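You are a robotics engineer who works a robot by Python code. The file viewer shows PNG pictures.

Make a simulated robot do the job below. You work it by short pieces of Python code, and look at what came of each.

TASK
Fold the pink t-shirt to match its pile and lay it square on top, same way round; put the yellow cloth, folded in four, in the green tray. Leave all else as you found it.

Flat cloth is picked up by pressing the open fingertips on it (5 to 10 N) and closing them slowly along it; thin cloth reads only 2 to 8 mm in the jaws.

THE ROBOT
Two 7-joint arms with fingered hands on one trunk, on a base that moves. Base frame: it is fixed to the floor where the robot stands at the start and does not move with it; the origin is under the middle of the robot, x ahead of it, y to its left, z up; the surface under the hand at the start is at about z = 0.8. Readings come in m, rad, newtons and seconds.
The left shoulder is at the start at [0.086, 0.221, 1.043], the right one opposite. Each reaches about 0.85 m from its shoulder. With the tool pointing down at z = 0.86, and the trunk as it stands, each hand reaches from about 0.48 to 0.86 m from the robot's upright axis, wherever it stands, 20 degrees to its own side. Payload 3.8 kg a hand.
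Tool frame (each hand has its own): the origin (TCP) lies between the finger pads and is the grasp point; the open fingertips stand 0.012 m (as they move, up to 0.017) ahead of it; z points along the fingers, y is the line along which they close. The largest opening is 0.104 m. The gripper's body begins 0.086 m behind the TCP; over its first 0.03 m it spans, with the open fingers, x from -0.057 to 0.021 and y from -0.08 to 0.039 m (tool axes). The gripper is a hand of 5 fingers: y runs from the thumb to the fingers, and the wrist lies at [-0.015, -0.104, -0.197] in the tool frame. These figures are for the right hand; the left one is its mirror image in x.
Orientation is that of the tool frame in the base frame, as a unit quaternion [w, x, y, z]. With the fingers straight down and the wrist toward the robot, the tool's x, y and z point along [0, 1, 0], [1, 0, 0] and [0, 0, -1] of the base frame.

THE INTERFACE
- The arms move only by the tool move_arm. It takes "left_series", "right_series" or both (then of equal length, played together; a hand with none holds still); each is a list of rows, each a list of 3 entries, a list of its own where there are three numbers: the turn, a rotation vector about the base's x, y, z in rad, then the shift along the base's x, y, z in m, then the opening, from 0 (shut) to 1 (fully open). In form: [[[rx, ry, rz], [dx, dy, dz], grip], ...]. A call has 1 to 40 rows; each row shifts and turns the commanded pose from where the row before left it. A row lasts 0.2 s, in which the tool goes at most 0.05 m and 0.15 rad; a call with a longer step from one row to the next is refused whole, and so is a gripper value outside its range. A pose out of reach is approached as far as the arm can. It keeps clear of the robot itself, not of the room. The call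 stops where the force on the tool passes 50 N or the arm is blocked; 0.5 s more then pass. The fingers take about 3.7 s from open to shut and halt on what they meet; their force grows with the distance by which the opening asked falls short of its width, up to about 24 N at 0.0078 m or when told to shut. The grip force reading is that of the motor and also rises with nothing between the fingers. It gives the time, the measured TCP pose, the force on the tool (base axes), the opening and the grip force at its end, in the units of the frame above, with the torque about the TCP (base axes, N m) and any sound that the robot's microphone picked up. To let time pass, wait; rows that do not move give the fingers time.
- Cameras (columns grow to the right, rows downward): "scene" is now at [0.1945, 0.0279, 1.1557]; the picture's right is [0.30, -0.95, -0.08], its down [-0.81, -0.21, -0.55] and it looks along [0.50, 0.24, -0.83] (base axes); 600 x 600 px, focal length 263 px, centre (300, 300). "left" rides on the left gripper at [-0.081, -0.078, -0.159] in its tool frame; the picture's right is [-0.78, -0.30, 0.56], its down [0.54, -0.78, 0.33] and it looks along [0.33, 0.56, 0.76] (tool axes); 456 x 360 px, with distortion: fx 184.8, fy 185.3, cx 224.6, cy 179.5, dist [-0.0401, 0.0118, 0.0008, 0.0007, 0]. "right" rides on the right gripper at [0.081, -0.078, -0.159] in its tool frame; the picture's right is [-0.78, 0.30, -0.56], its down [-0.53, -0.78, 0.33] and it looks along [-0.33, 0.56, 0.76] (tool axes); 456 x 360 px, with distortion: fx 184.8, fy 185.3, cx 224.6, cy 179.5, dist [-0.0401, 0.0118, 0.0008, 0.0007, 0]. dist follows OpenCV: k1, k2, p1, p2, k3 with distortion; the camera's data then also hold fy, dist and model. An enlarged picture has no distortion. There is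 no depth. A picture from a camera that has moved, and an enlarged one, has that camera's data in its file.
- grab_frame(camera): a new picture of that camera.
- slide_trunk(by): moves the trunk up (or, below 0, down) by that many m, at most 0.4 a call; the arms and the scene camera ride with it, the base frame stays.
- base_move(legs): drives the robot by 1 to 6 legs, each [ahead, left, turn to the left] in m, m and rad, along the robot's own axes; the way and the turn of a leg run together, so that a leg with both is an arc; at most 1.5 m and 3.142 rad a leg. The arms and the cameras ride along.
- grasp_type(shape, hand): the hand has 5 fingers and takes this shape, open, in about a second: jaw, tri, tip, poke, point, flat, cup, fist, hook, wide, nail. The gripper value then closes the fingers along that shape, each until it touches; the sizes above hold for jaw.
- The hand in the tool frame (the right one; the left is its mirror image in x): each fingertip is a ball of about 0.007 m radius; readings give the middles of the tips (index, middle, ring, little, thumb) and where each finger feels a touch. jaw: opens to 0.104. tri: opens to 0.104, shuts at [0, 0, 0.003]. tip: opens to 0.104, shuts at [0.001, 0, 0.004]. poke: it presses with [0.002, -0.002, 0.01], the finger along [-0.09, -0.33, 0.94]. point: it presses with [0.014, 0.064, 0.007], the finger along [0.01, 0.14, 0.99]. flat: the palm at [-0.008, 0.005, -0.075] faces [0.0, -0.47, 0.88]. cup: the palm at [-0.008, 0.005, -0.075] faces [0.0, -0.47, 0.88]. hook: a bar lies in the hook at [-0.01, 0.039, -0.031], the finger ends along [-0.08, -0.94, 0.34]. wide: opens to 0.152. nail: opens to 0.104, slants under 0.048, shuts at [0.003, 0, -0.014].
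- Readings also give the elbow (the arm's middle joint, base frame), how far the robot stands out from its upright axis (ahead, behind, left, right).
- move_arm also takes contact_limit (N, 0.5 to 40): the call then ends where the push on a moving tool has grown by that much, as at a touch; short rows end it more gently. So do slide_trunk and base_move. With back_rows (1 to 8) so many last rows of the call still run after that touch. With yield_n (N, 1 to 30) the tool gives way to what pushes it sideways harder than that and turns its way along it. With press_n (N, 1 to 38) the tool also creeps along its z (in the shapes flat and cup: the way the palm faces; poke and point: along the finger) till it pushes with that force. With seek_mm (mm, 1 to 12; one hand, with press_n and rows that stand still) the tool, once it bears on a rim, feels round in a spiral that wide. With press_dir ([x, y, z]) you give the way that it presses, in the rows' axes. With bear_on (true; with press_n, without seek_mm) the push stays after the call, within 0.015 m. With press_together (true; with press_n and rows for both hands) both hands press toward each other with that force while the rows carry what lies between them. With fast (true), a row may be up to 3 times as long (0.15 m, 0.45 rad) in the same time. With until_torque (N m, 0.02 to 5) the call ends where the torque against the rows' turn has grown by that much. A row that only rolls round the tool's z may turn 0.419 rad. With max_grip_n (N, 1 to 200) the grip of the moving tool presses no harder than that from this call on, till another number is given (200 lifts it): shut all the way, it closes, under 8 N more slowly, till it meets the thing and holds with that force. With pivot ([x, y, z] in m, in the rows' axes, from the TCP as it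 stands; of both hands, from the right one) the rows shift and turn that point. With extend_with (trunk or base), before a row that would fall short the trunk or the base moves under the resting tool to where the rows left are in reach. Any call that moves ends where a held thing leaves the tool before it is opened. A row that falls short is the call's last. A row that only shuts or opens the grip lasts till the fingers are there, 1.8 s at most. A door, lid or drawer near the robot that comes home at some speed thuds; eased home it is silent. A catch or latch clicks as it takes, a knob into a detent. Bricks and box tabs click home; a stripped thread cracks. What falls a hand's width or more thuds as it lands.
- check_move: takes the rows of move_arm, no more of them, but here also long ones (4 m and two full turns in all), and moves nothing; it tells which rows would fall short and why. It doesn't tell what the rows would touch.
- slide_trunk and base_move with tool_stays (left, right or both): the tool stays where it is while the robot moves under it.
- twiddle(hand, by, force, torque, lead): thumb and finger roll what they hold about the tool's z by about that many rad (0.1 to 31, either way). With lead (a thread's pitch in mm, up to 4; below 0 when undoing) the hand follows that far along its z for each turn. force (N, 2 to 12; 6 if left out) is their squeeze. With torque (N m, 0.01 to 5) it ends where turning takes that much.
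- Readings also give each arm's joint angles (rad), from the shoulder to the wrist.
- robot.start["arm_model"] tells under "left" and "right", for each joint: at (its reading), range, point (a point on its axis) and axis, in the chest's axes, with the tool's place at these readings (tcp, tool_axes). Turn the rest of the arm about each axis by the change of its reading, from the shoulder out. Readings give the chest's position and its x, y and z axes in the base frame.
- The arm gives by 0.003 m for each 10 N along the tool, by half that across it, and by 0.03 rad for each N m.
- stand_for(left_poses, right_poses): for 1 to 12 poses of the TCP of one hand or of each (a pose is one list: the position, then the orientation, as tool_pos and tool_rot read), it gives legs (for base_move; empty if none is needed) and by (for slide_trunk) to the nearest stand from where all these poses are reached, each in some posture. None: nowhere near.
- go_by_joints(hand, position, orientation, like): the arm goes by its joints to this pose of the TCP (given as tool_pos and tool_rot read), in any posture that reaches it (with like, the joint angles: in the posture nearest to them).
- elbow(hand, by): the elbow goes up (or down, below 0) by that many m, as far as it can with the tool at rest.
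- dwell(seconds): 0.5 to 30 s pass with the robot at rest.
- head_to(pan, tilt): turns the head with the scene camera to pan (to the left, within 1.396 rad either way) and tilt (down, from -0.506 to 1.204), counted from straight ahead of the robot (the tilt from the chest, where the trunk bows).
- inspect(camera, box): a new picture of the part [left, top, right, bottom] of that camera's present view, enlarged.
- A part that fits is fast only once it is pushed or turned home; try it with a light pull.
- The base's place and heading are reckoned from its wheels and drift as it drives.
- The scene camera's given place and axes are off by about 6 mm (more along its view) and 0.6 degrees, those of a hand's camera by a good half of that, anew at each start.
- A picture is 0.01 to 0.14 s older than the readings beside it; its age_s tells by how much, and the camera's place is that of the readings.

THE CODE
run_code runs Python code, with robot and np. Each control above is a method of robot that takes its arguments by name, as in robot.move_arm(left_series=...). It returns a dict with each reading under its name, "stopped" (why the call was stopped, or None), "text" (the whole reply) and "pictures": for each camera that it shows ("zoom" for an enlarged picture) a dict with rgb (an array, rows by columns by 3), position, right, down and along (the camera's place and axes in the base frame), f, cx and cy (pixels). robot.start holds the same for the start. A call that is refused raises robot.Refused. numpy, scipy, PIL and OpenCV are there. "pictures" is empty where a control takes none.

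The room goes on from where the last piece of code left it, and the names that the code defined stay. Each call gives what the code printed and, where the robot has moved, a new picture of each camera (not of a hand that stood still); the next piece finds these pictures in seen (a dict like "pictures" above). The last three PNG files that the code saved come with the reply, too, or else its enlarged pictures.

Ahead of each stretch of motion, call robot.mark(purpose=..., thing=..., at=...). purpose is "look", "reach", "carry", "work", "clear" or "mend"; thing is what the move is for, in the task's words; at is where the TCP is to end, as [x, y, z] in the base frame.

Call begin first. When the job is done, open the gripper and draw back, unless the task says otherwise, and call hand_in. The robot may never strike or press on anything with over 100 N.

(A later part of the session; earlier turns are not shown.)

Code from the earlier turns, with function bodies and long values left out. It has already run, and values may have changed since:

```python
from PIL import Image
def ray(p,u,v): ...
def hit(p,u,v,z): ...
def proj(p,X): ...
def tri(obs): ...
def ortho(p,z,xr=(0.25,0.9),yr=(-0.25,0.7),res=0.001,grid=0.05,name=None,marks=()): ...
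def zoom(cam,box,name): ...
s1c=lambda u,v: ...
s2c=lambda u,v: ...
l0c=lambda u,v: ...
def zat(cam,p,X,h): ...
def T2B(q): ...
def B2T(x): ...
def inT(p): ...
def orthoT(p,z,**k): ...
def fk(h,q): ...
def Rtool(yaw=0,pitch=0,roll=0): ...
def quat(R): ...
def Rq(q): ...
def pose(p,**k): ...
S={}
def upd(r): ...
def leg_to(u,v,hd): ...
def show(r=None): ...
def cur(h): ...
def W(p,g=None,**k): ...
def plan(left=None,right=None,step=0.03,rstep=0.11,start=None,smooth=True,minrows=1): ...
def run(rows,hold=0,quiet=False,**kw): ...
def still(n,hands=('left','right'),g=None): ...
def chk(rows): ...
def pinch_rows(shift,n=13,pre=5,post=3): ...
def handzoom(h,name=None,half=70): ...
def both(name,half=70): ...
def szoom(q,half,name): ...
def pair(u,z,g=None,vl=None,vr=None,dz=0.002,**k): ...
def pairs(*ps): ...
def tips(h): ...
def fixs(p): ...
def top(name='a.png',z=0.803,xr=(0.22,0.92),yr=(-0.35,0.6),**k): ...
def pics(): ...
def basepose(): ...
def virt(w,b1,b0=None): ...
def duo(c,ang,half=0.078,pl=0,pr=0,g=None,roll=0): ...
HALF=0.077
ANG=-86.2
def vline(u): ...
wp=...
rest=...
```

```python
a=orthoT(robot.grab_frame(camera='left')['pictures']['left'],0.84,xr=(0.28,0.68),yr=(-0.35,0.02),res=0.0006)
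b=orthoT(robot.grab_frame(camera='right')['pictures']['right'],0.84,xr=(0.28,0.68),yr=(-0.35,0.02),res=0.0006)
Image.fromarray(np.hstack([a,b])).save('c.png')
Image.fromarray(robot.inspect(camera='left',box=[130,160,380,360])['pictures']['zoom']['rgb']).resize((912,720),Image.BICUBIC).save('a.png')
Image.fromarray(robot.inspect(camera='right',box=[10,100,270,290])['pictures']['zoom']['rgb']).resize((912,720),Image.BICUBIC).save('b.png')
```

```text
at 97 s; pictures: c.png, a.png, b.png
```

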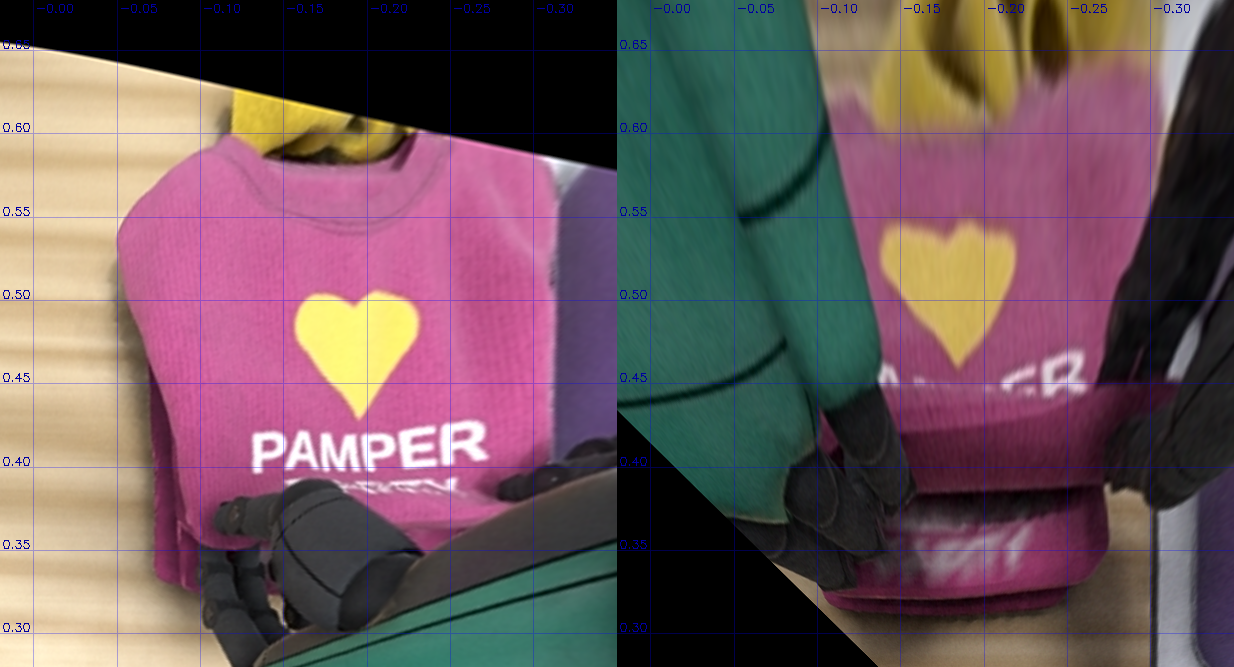

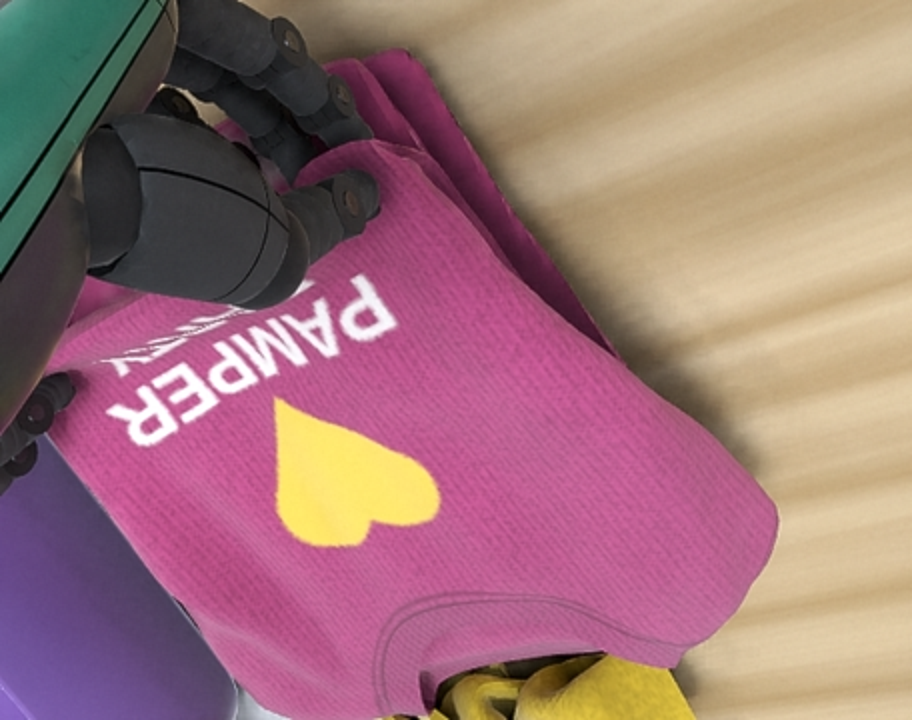

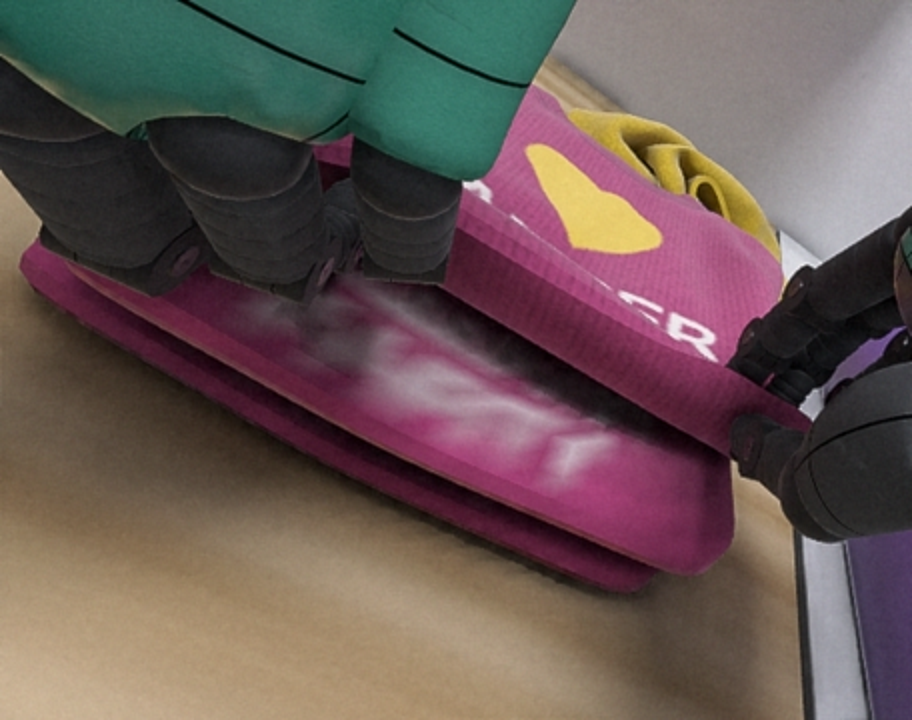

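```python
wp=[duo([0.342,vline(0.342)+0.003,0.860],ANG,HALF,pl=-43,pr=33,g=0.0),duo([0.340,vline(0.34)+0.003,0.860],ANG,HALF,pl=-43,pr=33,g=0.18),duo([0.333,vline(0.333)+0.003,0.865],ANG,HALF,pl=-43,pr=33,g=0.38),duo([0.302,vline(0.30)+0.003,0.895],ANG,HALF,pl=-42,pr=31,g=0.42)]
away=[(W([0.30,-0.07,0.96],0.42,yaw=-150,pitch=-32),W([0.31,-0.275,0.96],0.42,yaw=0,pitch=25)),(W([0.40,0.08,0.98],0.42,yaw=-100,pitch=-10),W([0.33,-0.30,1.0],0.42,yaw=-5,pitch=15))]
chk(plan(**pairs(*(wp+away)),step=0.03))
r=run(plan(**pairs(*wp[:1]),step=0.008),quiet=True)
robot.mark(purpose='clear',thing='pink t-shirt',at=list(T2B([0.40,0.08,0.98])))
r=run(plan(**pairs(*wp[1:]),step=0.014))
both('c.png',half=140)
```

```text
every row is in reach
left fingertips at the last pose, as now bent (base frame): [[0.374, 0.133, 0.974], [0.392, 0.133, 0.975], [0.41, 0.137, 0.978], [0.425, 0.134, 0.99], [0.378, 0.149, 0.98]]
right fingertips at the last pose, as now bent (base frame): [[0.387, -0.235, 0.998], [0.391, -0.253, 0.998], [0.383, -0.271, 1.002], [0.382, -0.286, 1.014], [0.371, -0.247, 0.998]]
rows 11
stopped: None t 101.0
left T [ 0.2961 -0.1049  0.895 ] F [0.6, 0.4, 0.0] open 0.0413 gf 0.0 q [1.595, 0.199, -1.681, 1.737, 1.389, -1.51, -1.018] elbow [0.37 0.18 1.15]
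right T [ 0.3067 -0.2587  0.8963] F [-0.6, 0.3, -0.3] open 0.0429 gf 0.1 q [0.168, 1.098, -0.45, 2.164, 0.579, -0.393, 0.421] elbow [-0.21 -0.33  1.04]
["left joints allow a turn about the tool's z of: [1.396, -3.316]", "right joints allow a turn about the tool's z of: [1.396, -0.175]"]
at 101 s; pictures: scene, right, left, c.png
```

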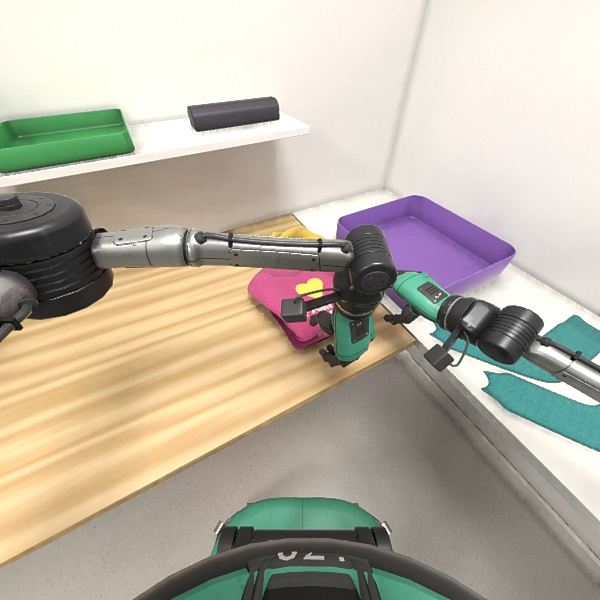

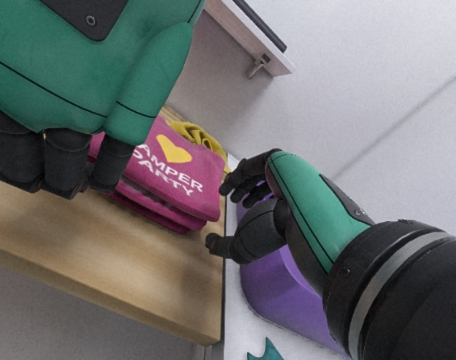

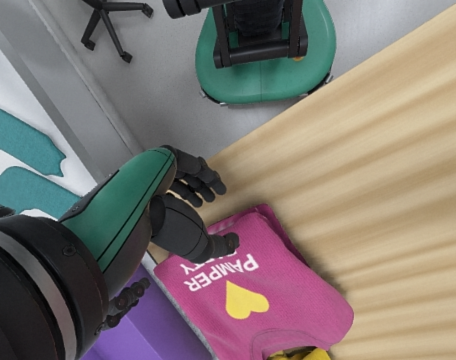

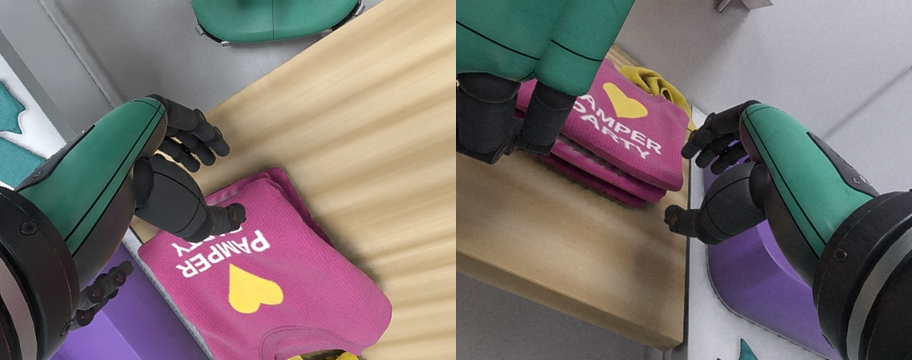

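```python
r=run(plan(**pairs(*away),step=0.035,rstep=0.13))
szoom([0.46,-0.17,0.84],70,'b.png')
Q=pics()
ims=[ortho(Q[c],0.845,xr=(0.28,0.68),yr=(-0.35,0.02),res=0.0008) for c in ('scene','left','right')]
Image.fromarray(np.hstack(ims)).save('a.png')
```

```text
rows 12
stopped: None t 104.0
left T [0.4003 0.0799 0.9799] F [0.1, 0.2, 0.3] open 0.0413 gf 0.0 q [1.47, 1.204, -1.297, 2.098, 1.717, -1.232, -0.375] elbow [0.34 0.46 1.16]
right T [ 0.3295 -0.3004  1.0008] F [0.0, 0.2, -0.4] open 0.0433 gf 0.1 q [0.73, 1.011, -0.524, 2.105, 0.93, -1.091, 0.391] elbow [-0.13 -0.36  1.06]
["left joints allow a turn about the tool's z of: [2.793, -3.316]", "right joints allow a turn about the tool's z of: [2.443, -3.316]"]
at 104 s; pictures: scene, right, left, b.png, a.png
```

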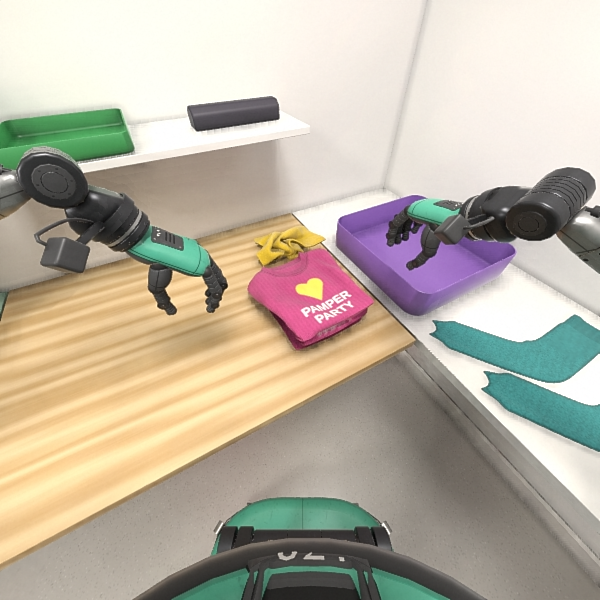

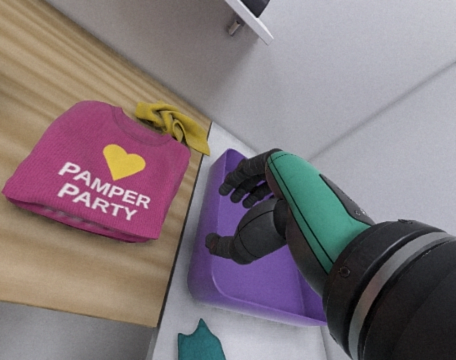

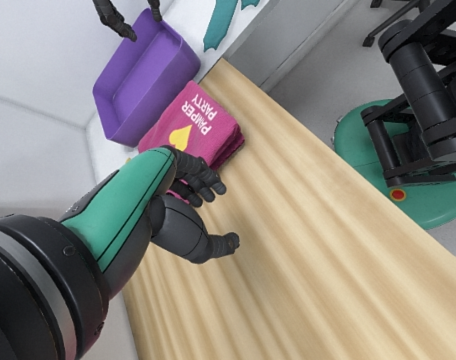

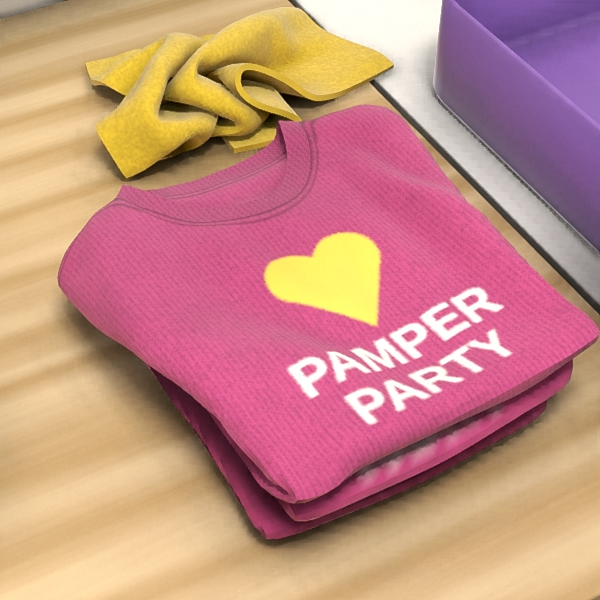

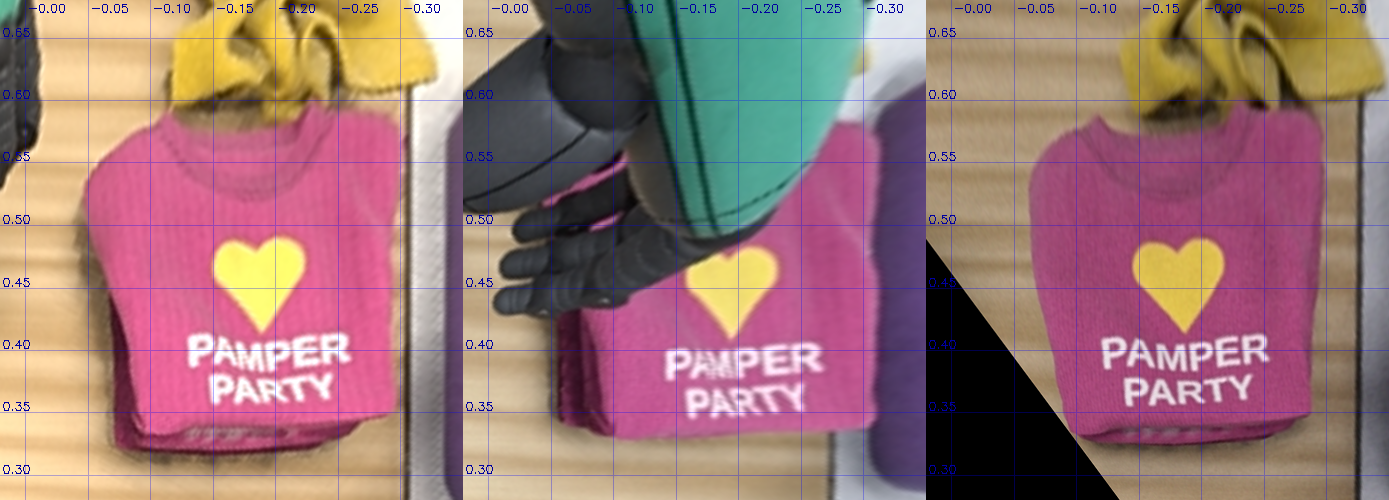

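```python
Q=pics()
print('bin near-left rim',tri([(Q['scene'],421,293),(Q['right'],212,288)]))
print('bin far-left rim',tri([(Q['scene'],339,218),(Q['right'],229,149),(Q['left'],104,131)]))
zs=inT(fixs(szoom([0.46,-0.17,0.84],70,'b.png')))
zr=inT(robot.inspect(camera='right',box=[0,80,228,260])['pictures']['zoom']); Image.fromarray(zr['rgb']).resize((912,720),Image.BICUBIC).save('a.png')
zl=inT(robot.inspect(camera='left',box=[70,0,298,180])['pictures']['zoom']); Image.fromarray(zl['rgb']).resize((912,720),Image.BICUBIC).save('c.png')
```

```text
bin near-left rim (array([ 0.2928, -0.3697,  0.8891]), [[1.4, 0.3], [-0.9, -2.0]])
bin far-left rim (array([ 0.6064, -0.3668,  0.909 ]), [[1.7, 0.5], [1.0, -2.8], [2.1, 0.9]])
at 104 s; pictures: b.png, a.png, c.png
```

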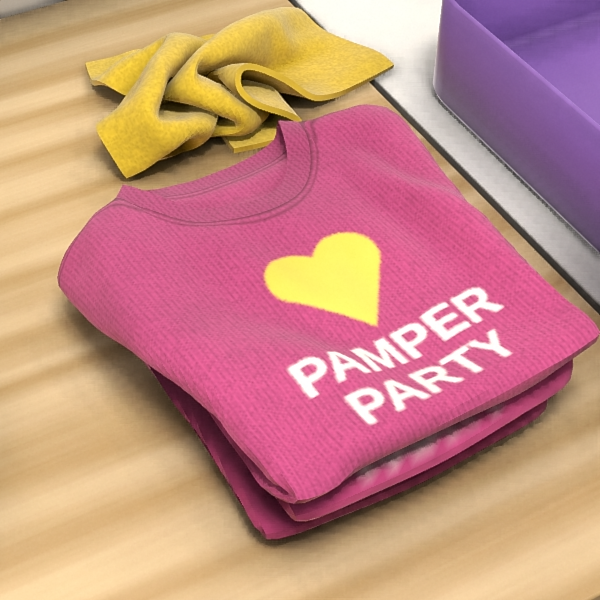

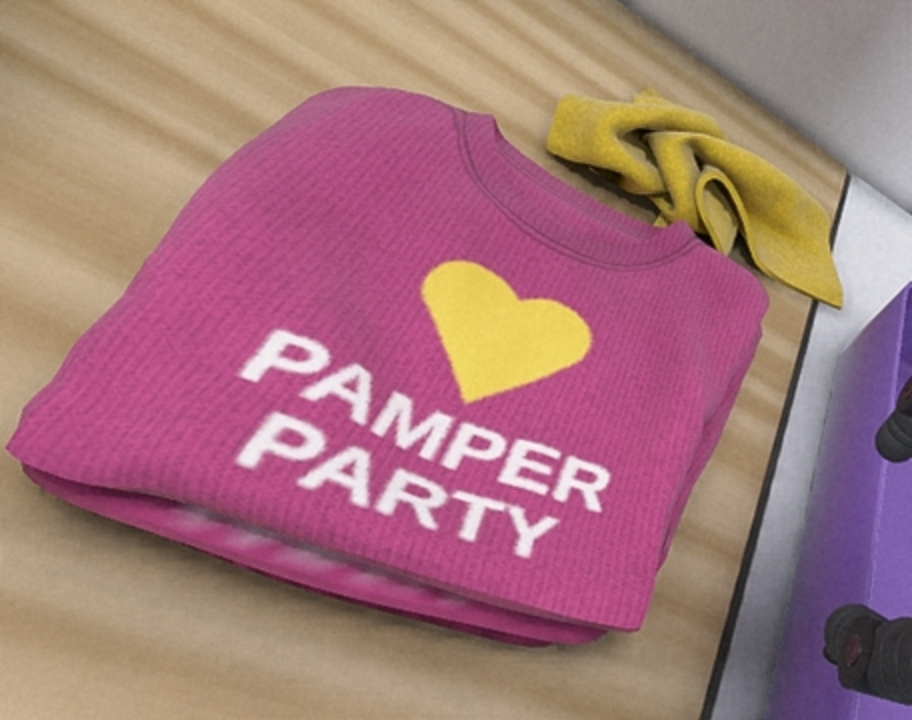

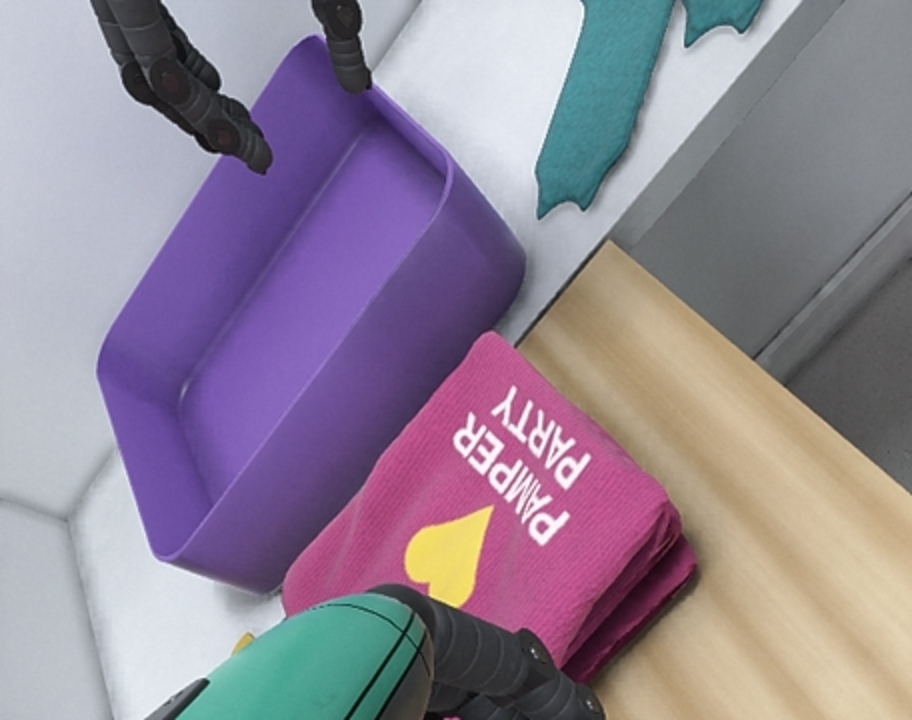

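```python
print('heart tip',tri([(zs,376,326),(zr,467/2,403/2),(zl,491/2,505/2)]))
print('near R corner',tri([(zr,638/2,630/2),(zl,490/2,333/2)]))
print('collar R',tri([(zs,279,121),(zr,680/2,221/2)]))
print('collar L',tri([(zs,123,184),(zr,493/2,114/2)]))
print('R letter foot',tri([(zs,501,308),(zr,604/2,513/2),(zl,468/2,412/2)]))
print('P foot',tri([(zs,311,398),(zr,245/2,379/2),(zl,546/2,545/2)]))
print('near L corner',tri([(zs,298,501),(zr,8/2,450/2),(zl,668/2,497/2)]))
for z in (0.835,0.845,0.855):
    print(z,'Rbulge',hit(zr,768/2,300/2,z),hit(zr,745/2,390/2,z),hit(zr,690/2,490/2,z),'|',hit(zs,400,112,z),hit(zl,284/2,590/2,z))
    print(z,'Lbulge',hit(zs,59,280,z),hit(zr,260/2,130/2,z))
```

```text
heart tip (array([ 0.4086, -0.1868,  0.8526]), [[3.1, -0.9], [-1.5, -0.4], [-0.0, 0.9]])
near R corner (array([ 0.3412, -0.2826,  0.86  ]), [[-1.1, 1.2], [-0.8, 0.3]])
collar R (array([ 0.5969, -0.2273,  0.8471]), [[0.3, 1.7], [0.6, -0.7]])
collar L (array([ 0.5958, -0.1149,  0.841 ]), [[0.3, 0.8], [0.3, -0.4]])
R letter foot (array([ 0.3841, -0.2524,  0.8568]), [[4.1, -1.7], [-2.4, -0.0], [-0.3, 1.1]])
P foot (array([ 0.3871, -0.1292,  0.852 ]), [[-4.8, -5.3], [10.4, -4.4], [7.8, -3.0]])
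near L corner (array([ 0.332 , -0.0962,  0.8501]), [[4.7, -1.3], [-5.2, 0.1], [-0.6, 1.9]])
0.835 Rbulge [ 0.589  -0.2986  0.835 ] [ 0.507  -0.3023  0.835 ] [ 0.4284 -0.2911  0.835 ] | [ 0.5814 -0.3125  0.835 ] [ 0.585  -0.3156  0.835 ]
0.835 Lbulge [ 0.5423 -0.0504  0.835 ] [ 0.5044 -0.0568  0.835 ]
0.845 Rbulge [ 0.5767 -0.2957  0.845 ] [ 0.4974 -0.2992  0.845 ] [ 0.4214 -0.2884  0.845 ] | [ 0.5706 -0.3047  0.845 ] [ 0.5768 -0.301   0.845 ]
0.845 Lbulge [ 0.5324 -0.0482  0.845 ] [ 0.4949 -0.0619  0.845 ]
0.855 Rbulge [ 0.5644 -0.2927  0.855 ] [ 0.4878 -0.2962  0.855 ] [ 0.4145 -0.2857  0.855 ] | [ 0.5598 -0.2969  0.855 ] [ 0.5687 -0.2864  0.855 ]
0.855 Lbulge [ 0.5224 -0.046   0.855 ] [ 0.4855 -0.067   0.855 ]
at 104 s; pictures: none, as the robot has not moved
```

```python
kk=dict(yaw=-3,roll=-22)
rows=plan(right=[W([0.50,-0.305,0.935],0.3,yaw=-3,roll=-15,pitch=4),W([0.535,-0.314,0.895],0.3,**kk),W([0.535,-0.314,0.849],0.3,**kk)],step=0.025)
chk(rows)
robot.mark(purpose='reach',thing='pink t-shirt, right shoulder',at=list(T2B([0.535,-0.314,0.849])))
r=run(plan(right=[W([0.50,-0.305,0.935],0.3,yaw=-3,roll=-15,pitch=4),W([0.535,-0.314,0.905],0.3,**kk)],step=0.03),quiet=True)
r=run(plan(right=[W([0.535,-0.314,0.849],0.3,**kk)],step=0.01),contact_limit=3)
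szoom([0.52,-0.27,0.86],50,'b.png'); handzoom('right','a.png',half=80);
```

```text
every row is in reach
right fingertips at the last pose, as now bent (base frame): [[0.608, -0.216, 0.842], [0.609, -0.232, 0.849], [0.611, -0.246, 0.859], [0.614, -0.255, 0.876], [0.55, -0.228, 0.845]]
rows 6
stopped: None t 109.0
left T [0.4004 0.0799 0.9801] F [0.3, 0.2, 0.1] open 0.0413 gf 0.1 q [1.471, 1.203, -1.297, 2.098, 1.716, -1.234, -0.375] elbow [0.34 0.46 1.16]
right T [ 0.5351 -0.3137  0.8489] F [-0.4, 0.4, 0.0] open 0.0316 gf 0.1 q [1.183, 0.159, -0.995, 0.86, 0.442, -0.977, 0.113] elbow [ 0.11 -0.24  1.05]
["right joints allow a turn about the tool's z of: [1.047, -0.524]"]
at 109 s; pictures: scene, right, b.png, a.png
```

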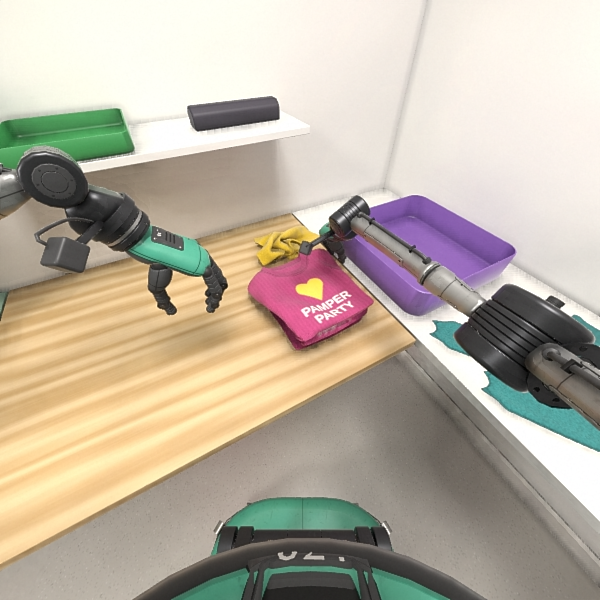

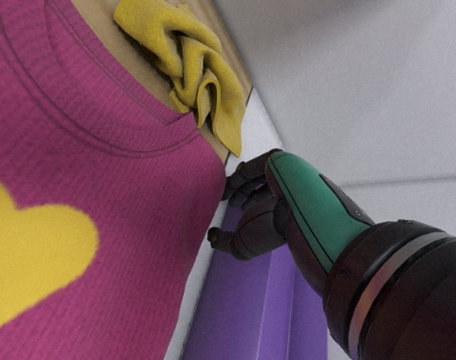

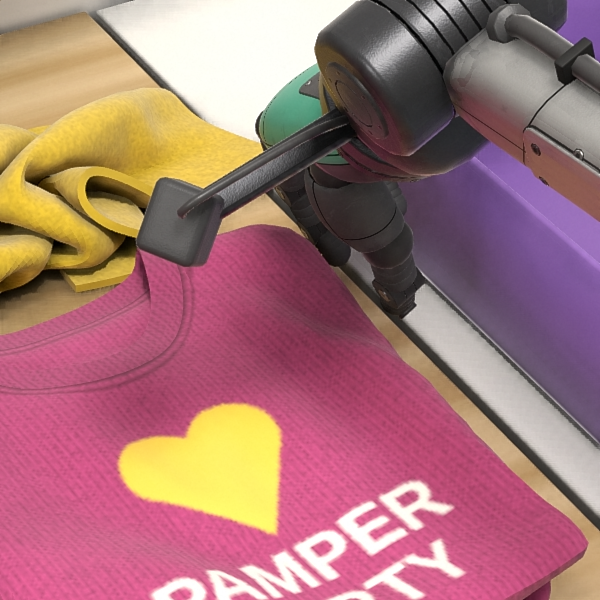

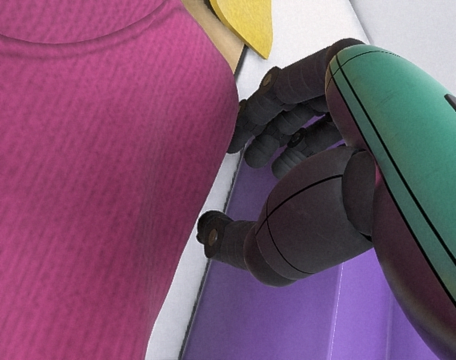

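```python
robot.mark(purpose='work',thing='pink t-shirt: tuck the right shoulder in',at=list(T2B([0.535,-0.262,0.85])))
r=run(plan(right=[W([0.535,-0.29,0.849],0.3,yaw=-1,roll=-12),W([0.535,-0.262,0.851],0.3,yaw=0,roll=-2)],step=0.005),contact_limit=2.5)
szoom([0.48,-0.18,0.86],70,'b.png'); handzoom('right','a.png',half=110); top('c.png',z=0.85,xr=(0.28,0.68),yr=(-0.35,0.02),res=0.0008);
```

```text
rows 11
stopped: None t 111.7
left T [0.4005 0.0798 0.9801] F [0.2, 0.0, 0.4] open 0.0413 gf 0.0 q [1.471, 1.203, -1.297, 2.098, 1.716, -1.234, -0.375] elbow [0.34 0.46 1.16]
right T [ 0.5344 -0.262   0.8511] F [0.4, -0.9, 0.2] open 0.0324 gf 0.0 q [1.159, 0.166, -0.866, 0.862, 0.784, -0.986, -0.03] elbow [ 0.1  -0.24  1.05]
["right joints allow a turn about the tool's z of: [1.222, -0.524]"]
at 112 s; pictures: scene, right, b.png, a.png, c.png
```

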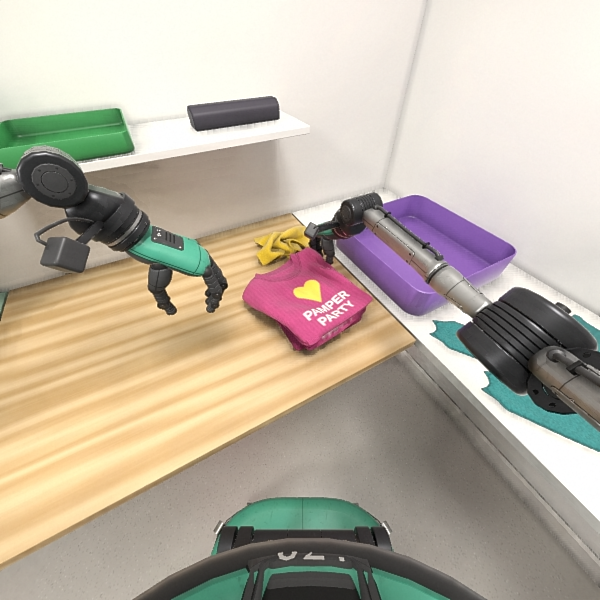

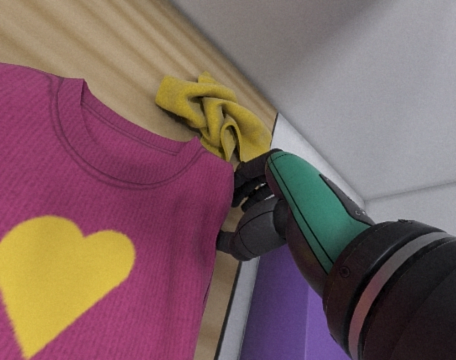

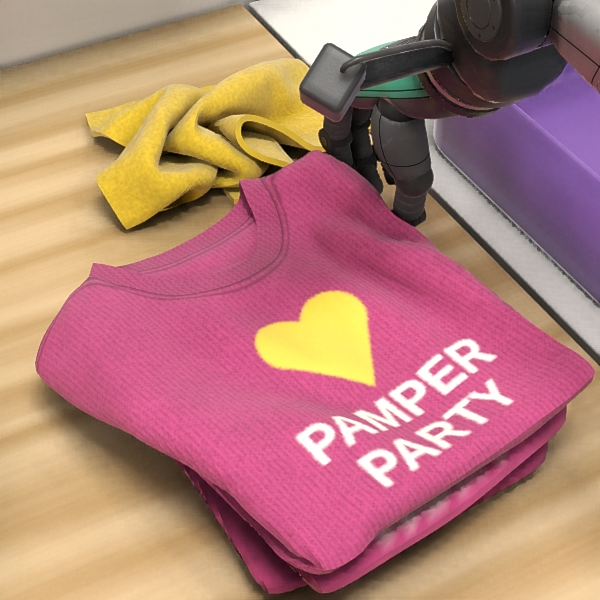

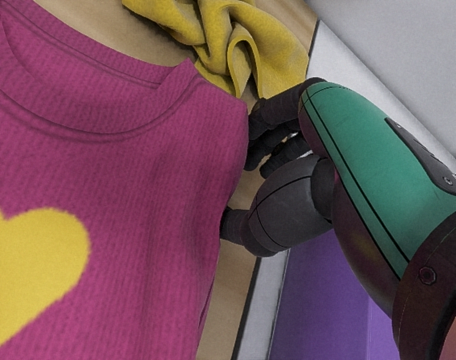

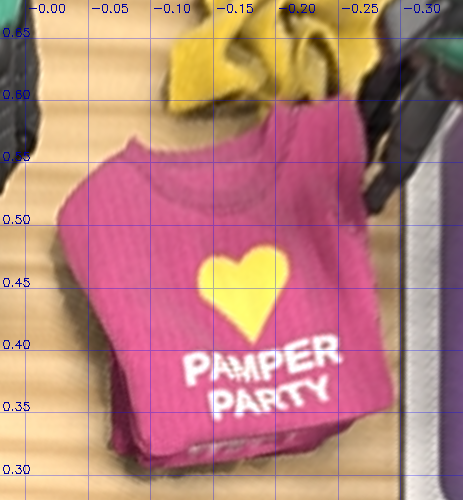

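```python
kl=dict(yaw=-88,pitch=15)
a=[W([0.50,0.05,0.88],0.4,yaw=-90,pitch=10),W([0.515,0.032,0.826],0.4,**kl)]
b=[W([0.517,-0.025,0.834],0.4,**kl),W([0.52,-0.053,0.842],0.4,**kl)]
chk(plan(left=a+b,step=0.02))
robot.mark(purpose='reach',thing='pink t-shirt, left shoulder',at=list(T2B([0.515,0.032,0.826])))
r=run(plan(left=a,step=0.028),quiet=True)
robot.mark(purpose='work',thing='pink t-shirt: square it and tuck both shoulders in',at=list(T2B([0.52,-0.053,0.842])))
r=run(plan(left=b,step=0.005),contact_limit=2.5)
szoom([0.48,-0.17,0.86],70,'b.png'); both('a.png',half=130); top('c.png',z=0.85,xr=(0.28,0.68),yr=(-0.35,0.02),res=0.0008);
```

```text
every row is in reach
left fingertips at the last pose, as now bent (base frame): [[0.521, 0.002, 0.845], [0.538, 0.006, 0.845], [0.555, 0.01, 0.848], [0.569, 0.014, 0.861], [0.517, 0.06, 0.831]]
rows 18
stopped: stopped in row 11 (left hand): the force on the tool changed by as much as was asked; the commanded pose now lies on the row's line, as far along as the tool got t 116.5
left T [ 0.5171 -0.0106  0.8322] F [-0.2, 3.0, 1.3] open 0.0402 gf 0.0 q [1.131, 0.953, -1.347, 1.524, 1.951, -0.585, -0.899] elbow [0.35 0.41 1.08]
right T [ 0.5346 -0.262   0.8515] F [-0.1, -1.6, 0.0] open 0.0335 gf 0.1 q [1.161, 0.164, -0.866, 0.86, 0.784, -0.986, -0.033] elbow [ 0.1  -0.24  1.05]
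["left joints allow a turn about the tool's z of: [2.269, -0.175]", "stopped in row 11 (left hand): the force on the tool changed by as much as was asked; the commanded pose now lies on the row's line, as far along as the tool got"]
at 118 s; pictures: scene, right, left, b.png, a.png, c.png
```

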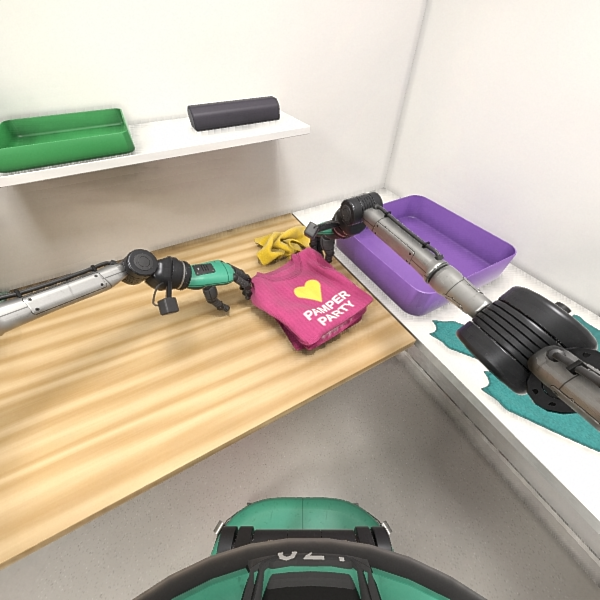

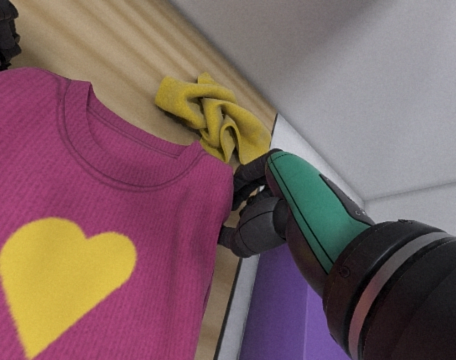

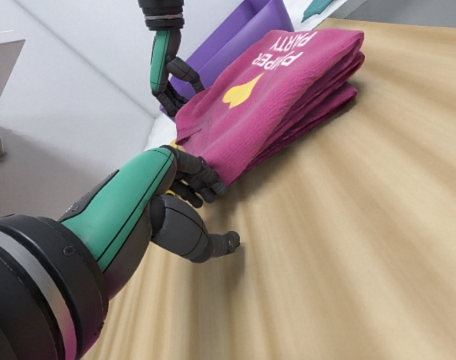

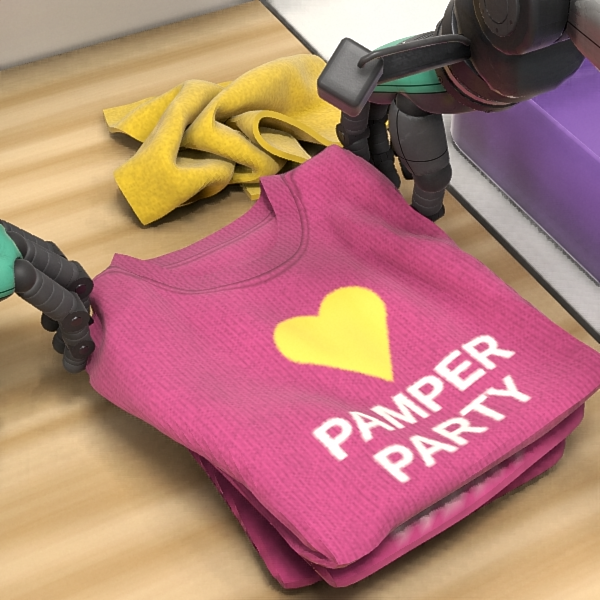

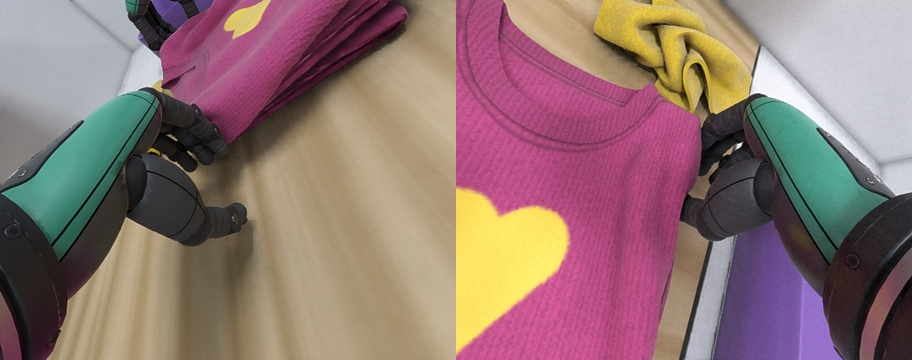

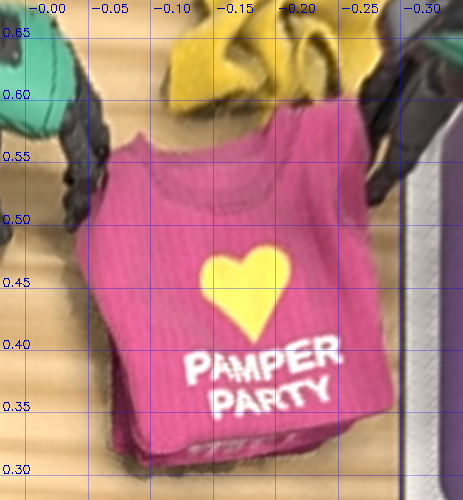

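```python
robot.mark(purpose='mend',thing='pile: slide its upper shirt back in place',at=list(T2B([0.52,-0.032,0.833])))
rows=plan(left=[W([0.520,-0.0315,0.833],0.4,**kl)],right=[W([0.533,-0.286,0.852],0.3,yaw=0,roll=-6)],step=0.004)
r=run(rows,contact_limit=4)
szoom([0.48,-0.17,0.86],70,'b.png'); both('a.png',half=130); top('c.png',z=0.85,xr=(0.28,0.68),yr=(-0.35,0.02),res=0.0008);
```

```text
rows 7
stopped: None t 119.9
left T [ 0.5191 -0.0323  0.8328] F [-0.4, 1.8, 0.5] open 0.041 gf 0.0 q [1.152, 0.888, -1.356, 1.478, 1.916, -0.586, -0.86] elbow [0.36 0.39 1.08]
right T [ 0.5328 -0.2863  0.8527] F [0.0, -0.2, 0.0] open 0.0218 gf 0.6 q [1.171, 0.185, -0.881, 0.859, 0.738, -0.974, -0.038] elbow [ 0.1  -0.25  1.05]
["left joints allow a turn about the tool's z of: [2.094, -0.175]", "right joints allow a turn about the tool's z of: [1.222, -0.349]"]
at 121 s; pictures: scene, right, left, b.png, a.png, c.png
```

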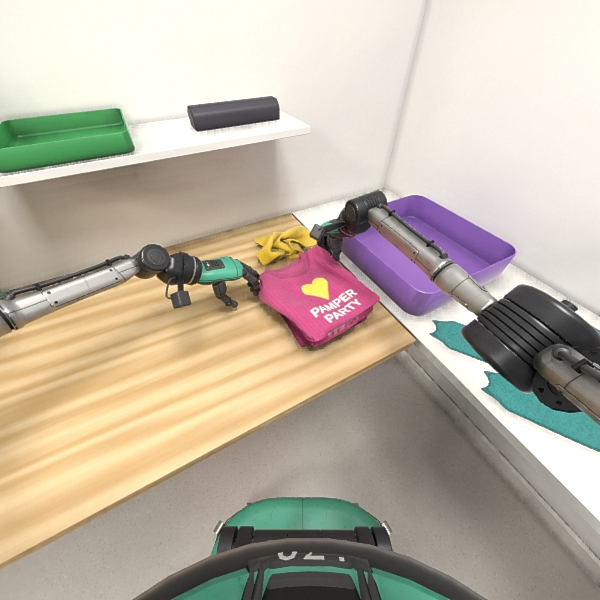

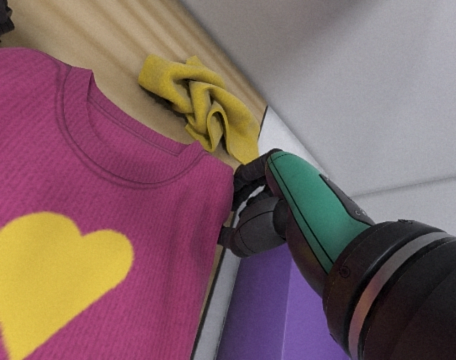

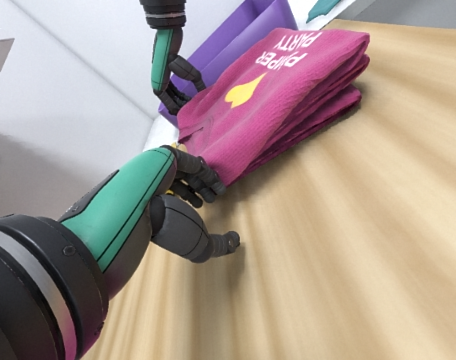

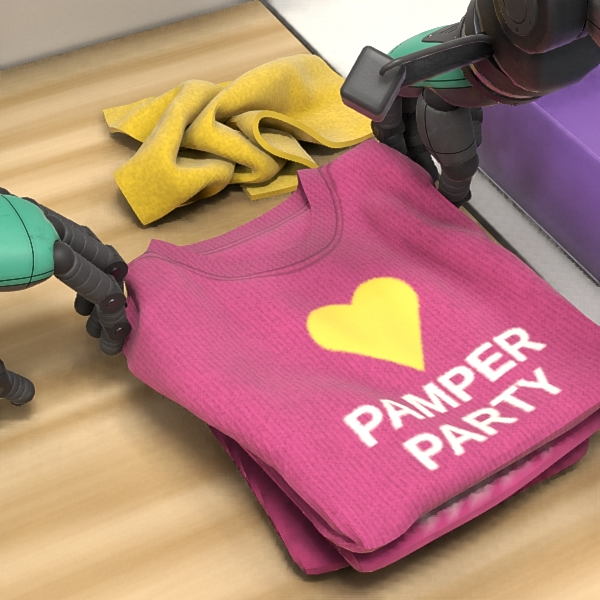

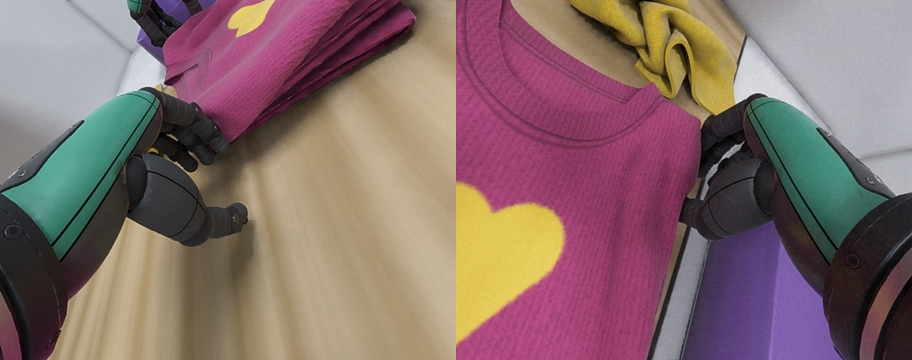

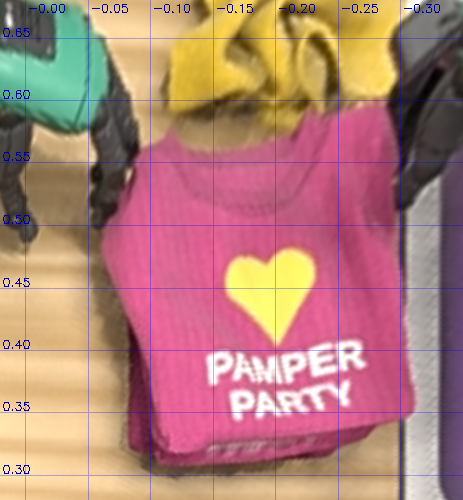

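```python
print(S['right_fingertips'],S['left_fingertips'])
robot.mark(purpose='work',thing='pink t-shirt: tuck both shoulders in',at=list(T2B([0.52,-0.06,0.852])))
rows=plan(left=[W([0.519,-0.028,0.838],0.4,**kl),W([0.519,-0.032,0.853],0.4,**kl),W([0.519,-0.062,0.853],0.4,**kl)],
          right=[W([0.533,-0.288,0.855],0.3,yaw=0,roll=-5),W([0.533,-0.286,0.862],0.3,yaw=0,roll=-3),W([0.533,-0.262,0.862],0.3,yaw=0,roll=0)],step=0.005)
r=run(rows,contact_limit=3)
szoom([0.48,-0.17,0.86],70,'b.png'); both('a.png',half=130); top('c.png',z=0.855,xr=(0.28,0.68),yr=(-0.35,0.02),res=0.0008);
```

```text
[[0.007, 0.017, 0.0041], [-0.0108, 0.0177, 0.0024], [-0.0287, 0.012, -0.0004], [-0.0421, 0.0139, -0.0128], [-0.0002, -0.0176, 0.0024]] [[-0.0061, 0.0288, 0.004], [0.0115, 0.0278, 0.0037], [0.0278, 0.0271, 0.0003], [0.043, 0.0302, -0.0115], [-0.0005, -0.0296, 0.0024]]
rows 11
stopped: None t 123.5
left T [ 0.5191 -0.0625  0.8531] F [-0.3, 0.2, 0.7] open 0.041 gf 0.0 q [1.211, 0.822, -1.365, 1.454, 1.843, -0.609, -0.738] elbow [0.37 0.37 1.08]
right T [ 0.5329 -0.2612  0.8615] F [-0.1, -0.5, 0.8] open 0.0218 gf 0.5 q [1.164, 0.171, -0.838, 0.874, 0.808, -1.018, -0.04] elbow [ 0.1  -0.25  1.05]
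["left joints allow a turn about the tool's z of: [1.396, -0.175]", "right joints allow a turn about the tool's z of: [1.222, -0.349]"]
at 124 s; pictures: scene, right, left, b.png, a.png, c.png
```

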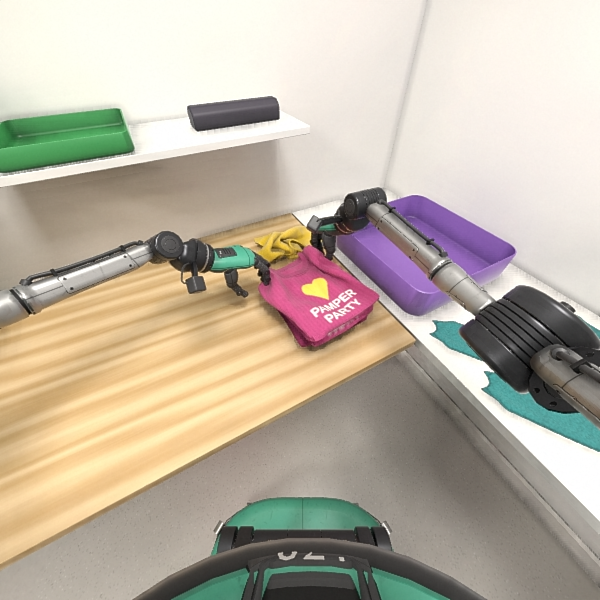

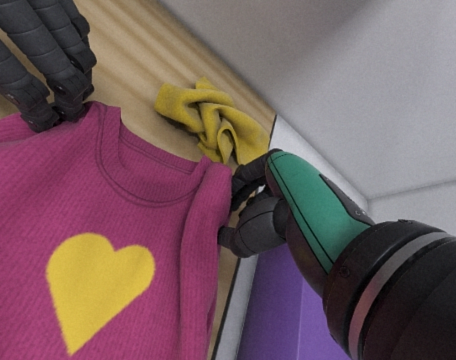

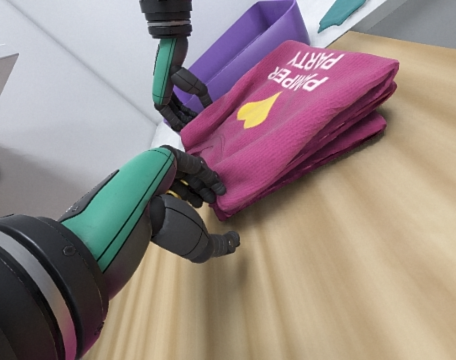

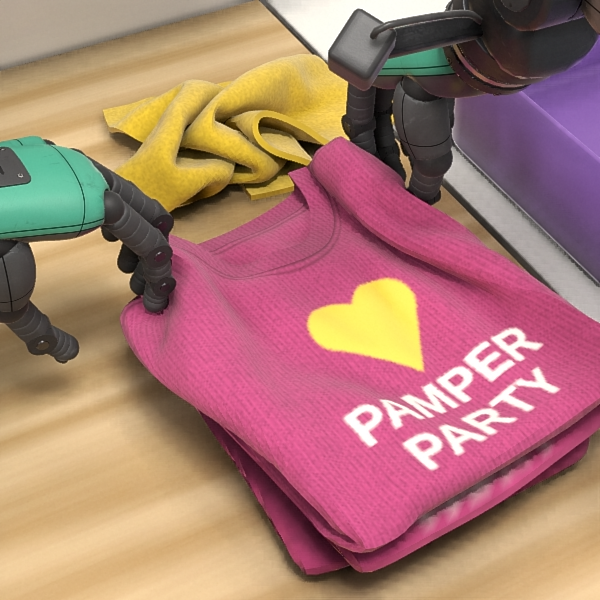

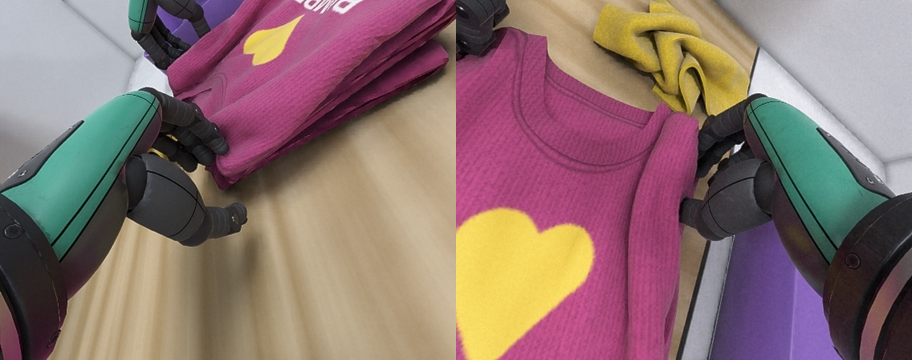

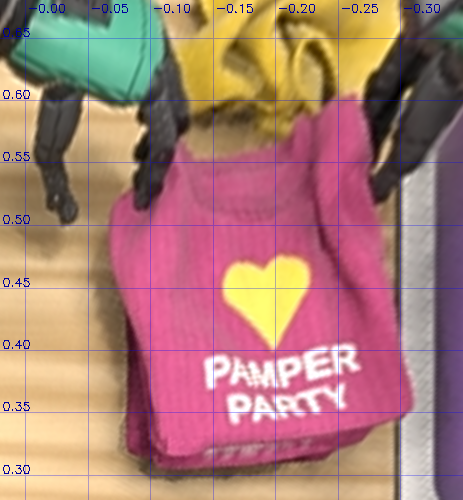

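```python
robot.mark(purpose='clear',thing='pink t-shirt',at=list(T2B([0.52,0.02,0.90])))
rows=plan(left=[W([0.519,-0.060,0.872],0.4,**kl),W([0.519,-0.02,0.895],0.4,**kl),W([0.515,0.02,0.89],0.4,**kl)],
          right=[W([0.533,-0.278,0.863],0.3,yaw=0,roll=-4),W([0.525,-0.300,0.885],0.3,yaw=0,roll=-12),W([0.47,-0.312,0.935],0.3,yaw=0,roll=-18)],step=0.014)
r=run(rows)
szoom([0.46,-0.19,0.86],75,'b.png'); both('a.png',half=150)
Q=pics()
Image.fromarray(np.hstack([ortho(Q[c],0.85,xr=(0.28,0.68),yr=(-0.35,0.02),res=0.0008) for c in ('scene','right')])).save('c.png')
```

```text
rows 11
stopped: None t 126.6
left T [0.5146 0.02   0.8895] F [-0.1, -0.1, 0.7] open 0.041 gf 0.0 q [1.183, 1.096, -1.3, 1.669, 1.955, -0.667, -0.822] elbow [0.34 0.44 1.11]
right T [ 0.4699 -0.3123  0.9352] F [-0.4, -0.5, 0.3] open 0.0316 gf 0.0 q [1.15, 0.457, -0.918, 1.398, 0.623, -1.241, 0.11] elbow [ 0.05 -0.31  1.06]
["left joints allow a turn about the tool's z of: [2.443, -0.175]", "right joints allow a turn about the tool's z of: [1.92, -1.222]"]
Traceback (most recent call last):
  File "code47", line 6, in <module>
    szoom([0.46,-0.19,0.86],75,'b.png'); both('a.png',half=150)
                                         ~~~~^^^^^^^^^^^^^^^^^^
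  File "code12", line 17, in both
    def both(name,half=70): Image.fromarray(np.hstack([handzoom('left',half=half)['rgb'],handzoom('right',half=half)['rgb']])).save(name)
                                                       ~~~~~~~~^^^^^^^^^^^^^^^^^^
  File "code12", line 14, in handzoom
    z=robot.inspect(camera=h,box=[int(u-half*1.267),int(v-half),int(u+half*1.267),int(v+half)])['pictures']['zoom']
      ~~~~~~~~~~~~~^^^^^^^^^^^^^^^^^^^^^^^^^^^^^^^^^^^^^^^^^^^^^^^^^^^^^^^^^^^^^^^^^^^^^^^^^^^^
Refused: 363 is not a number from 0 to 360
at 127 s; pictures: scene, right, left, b.png
```

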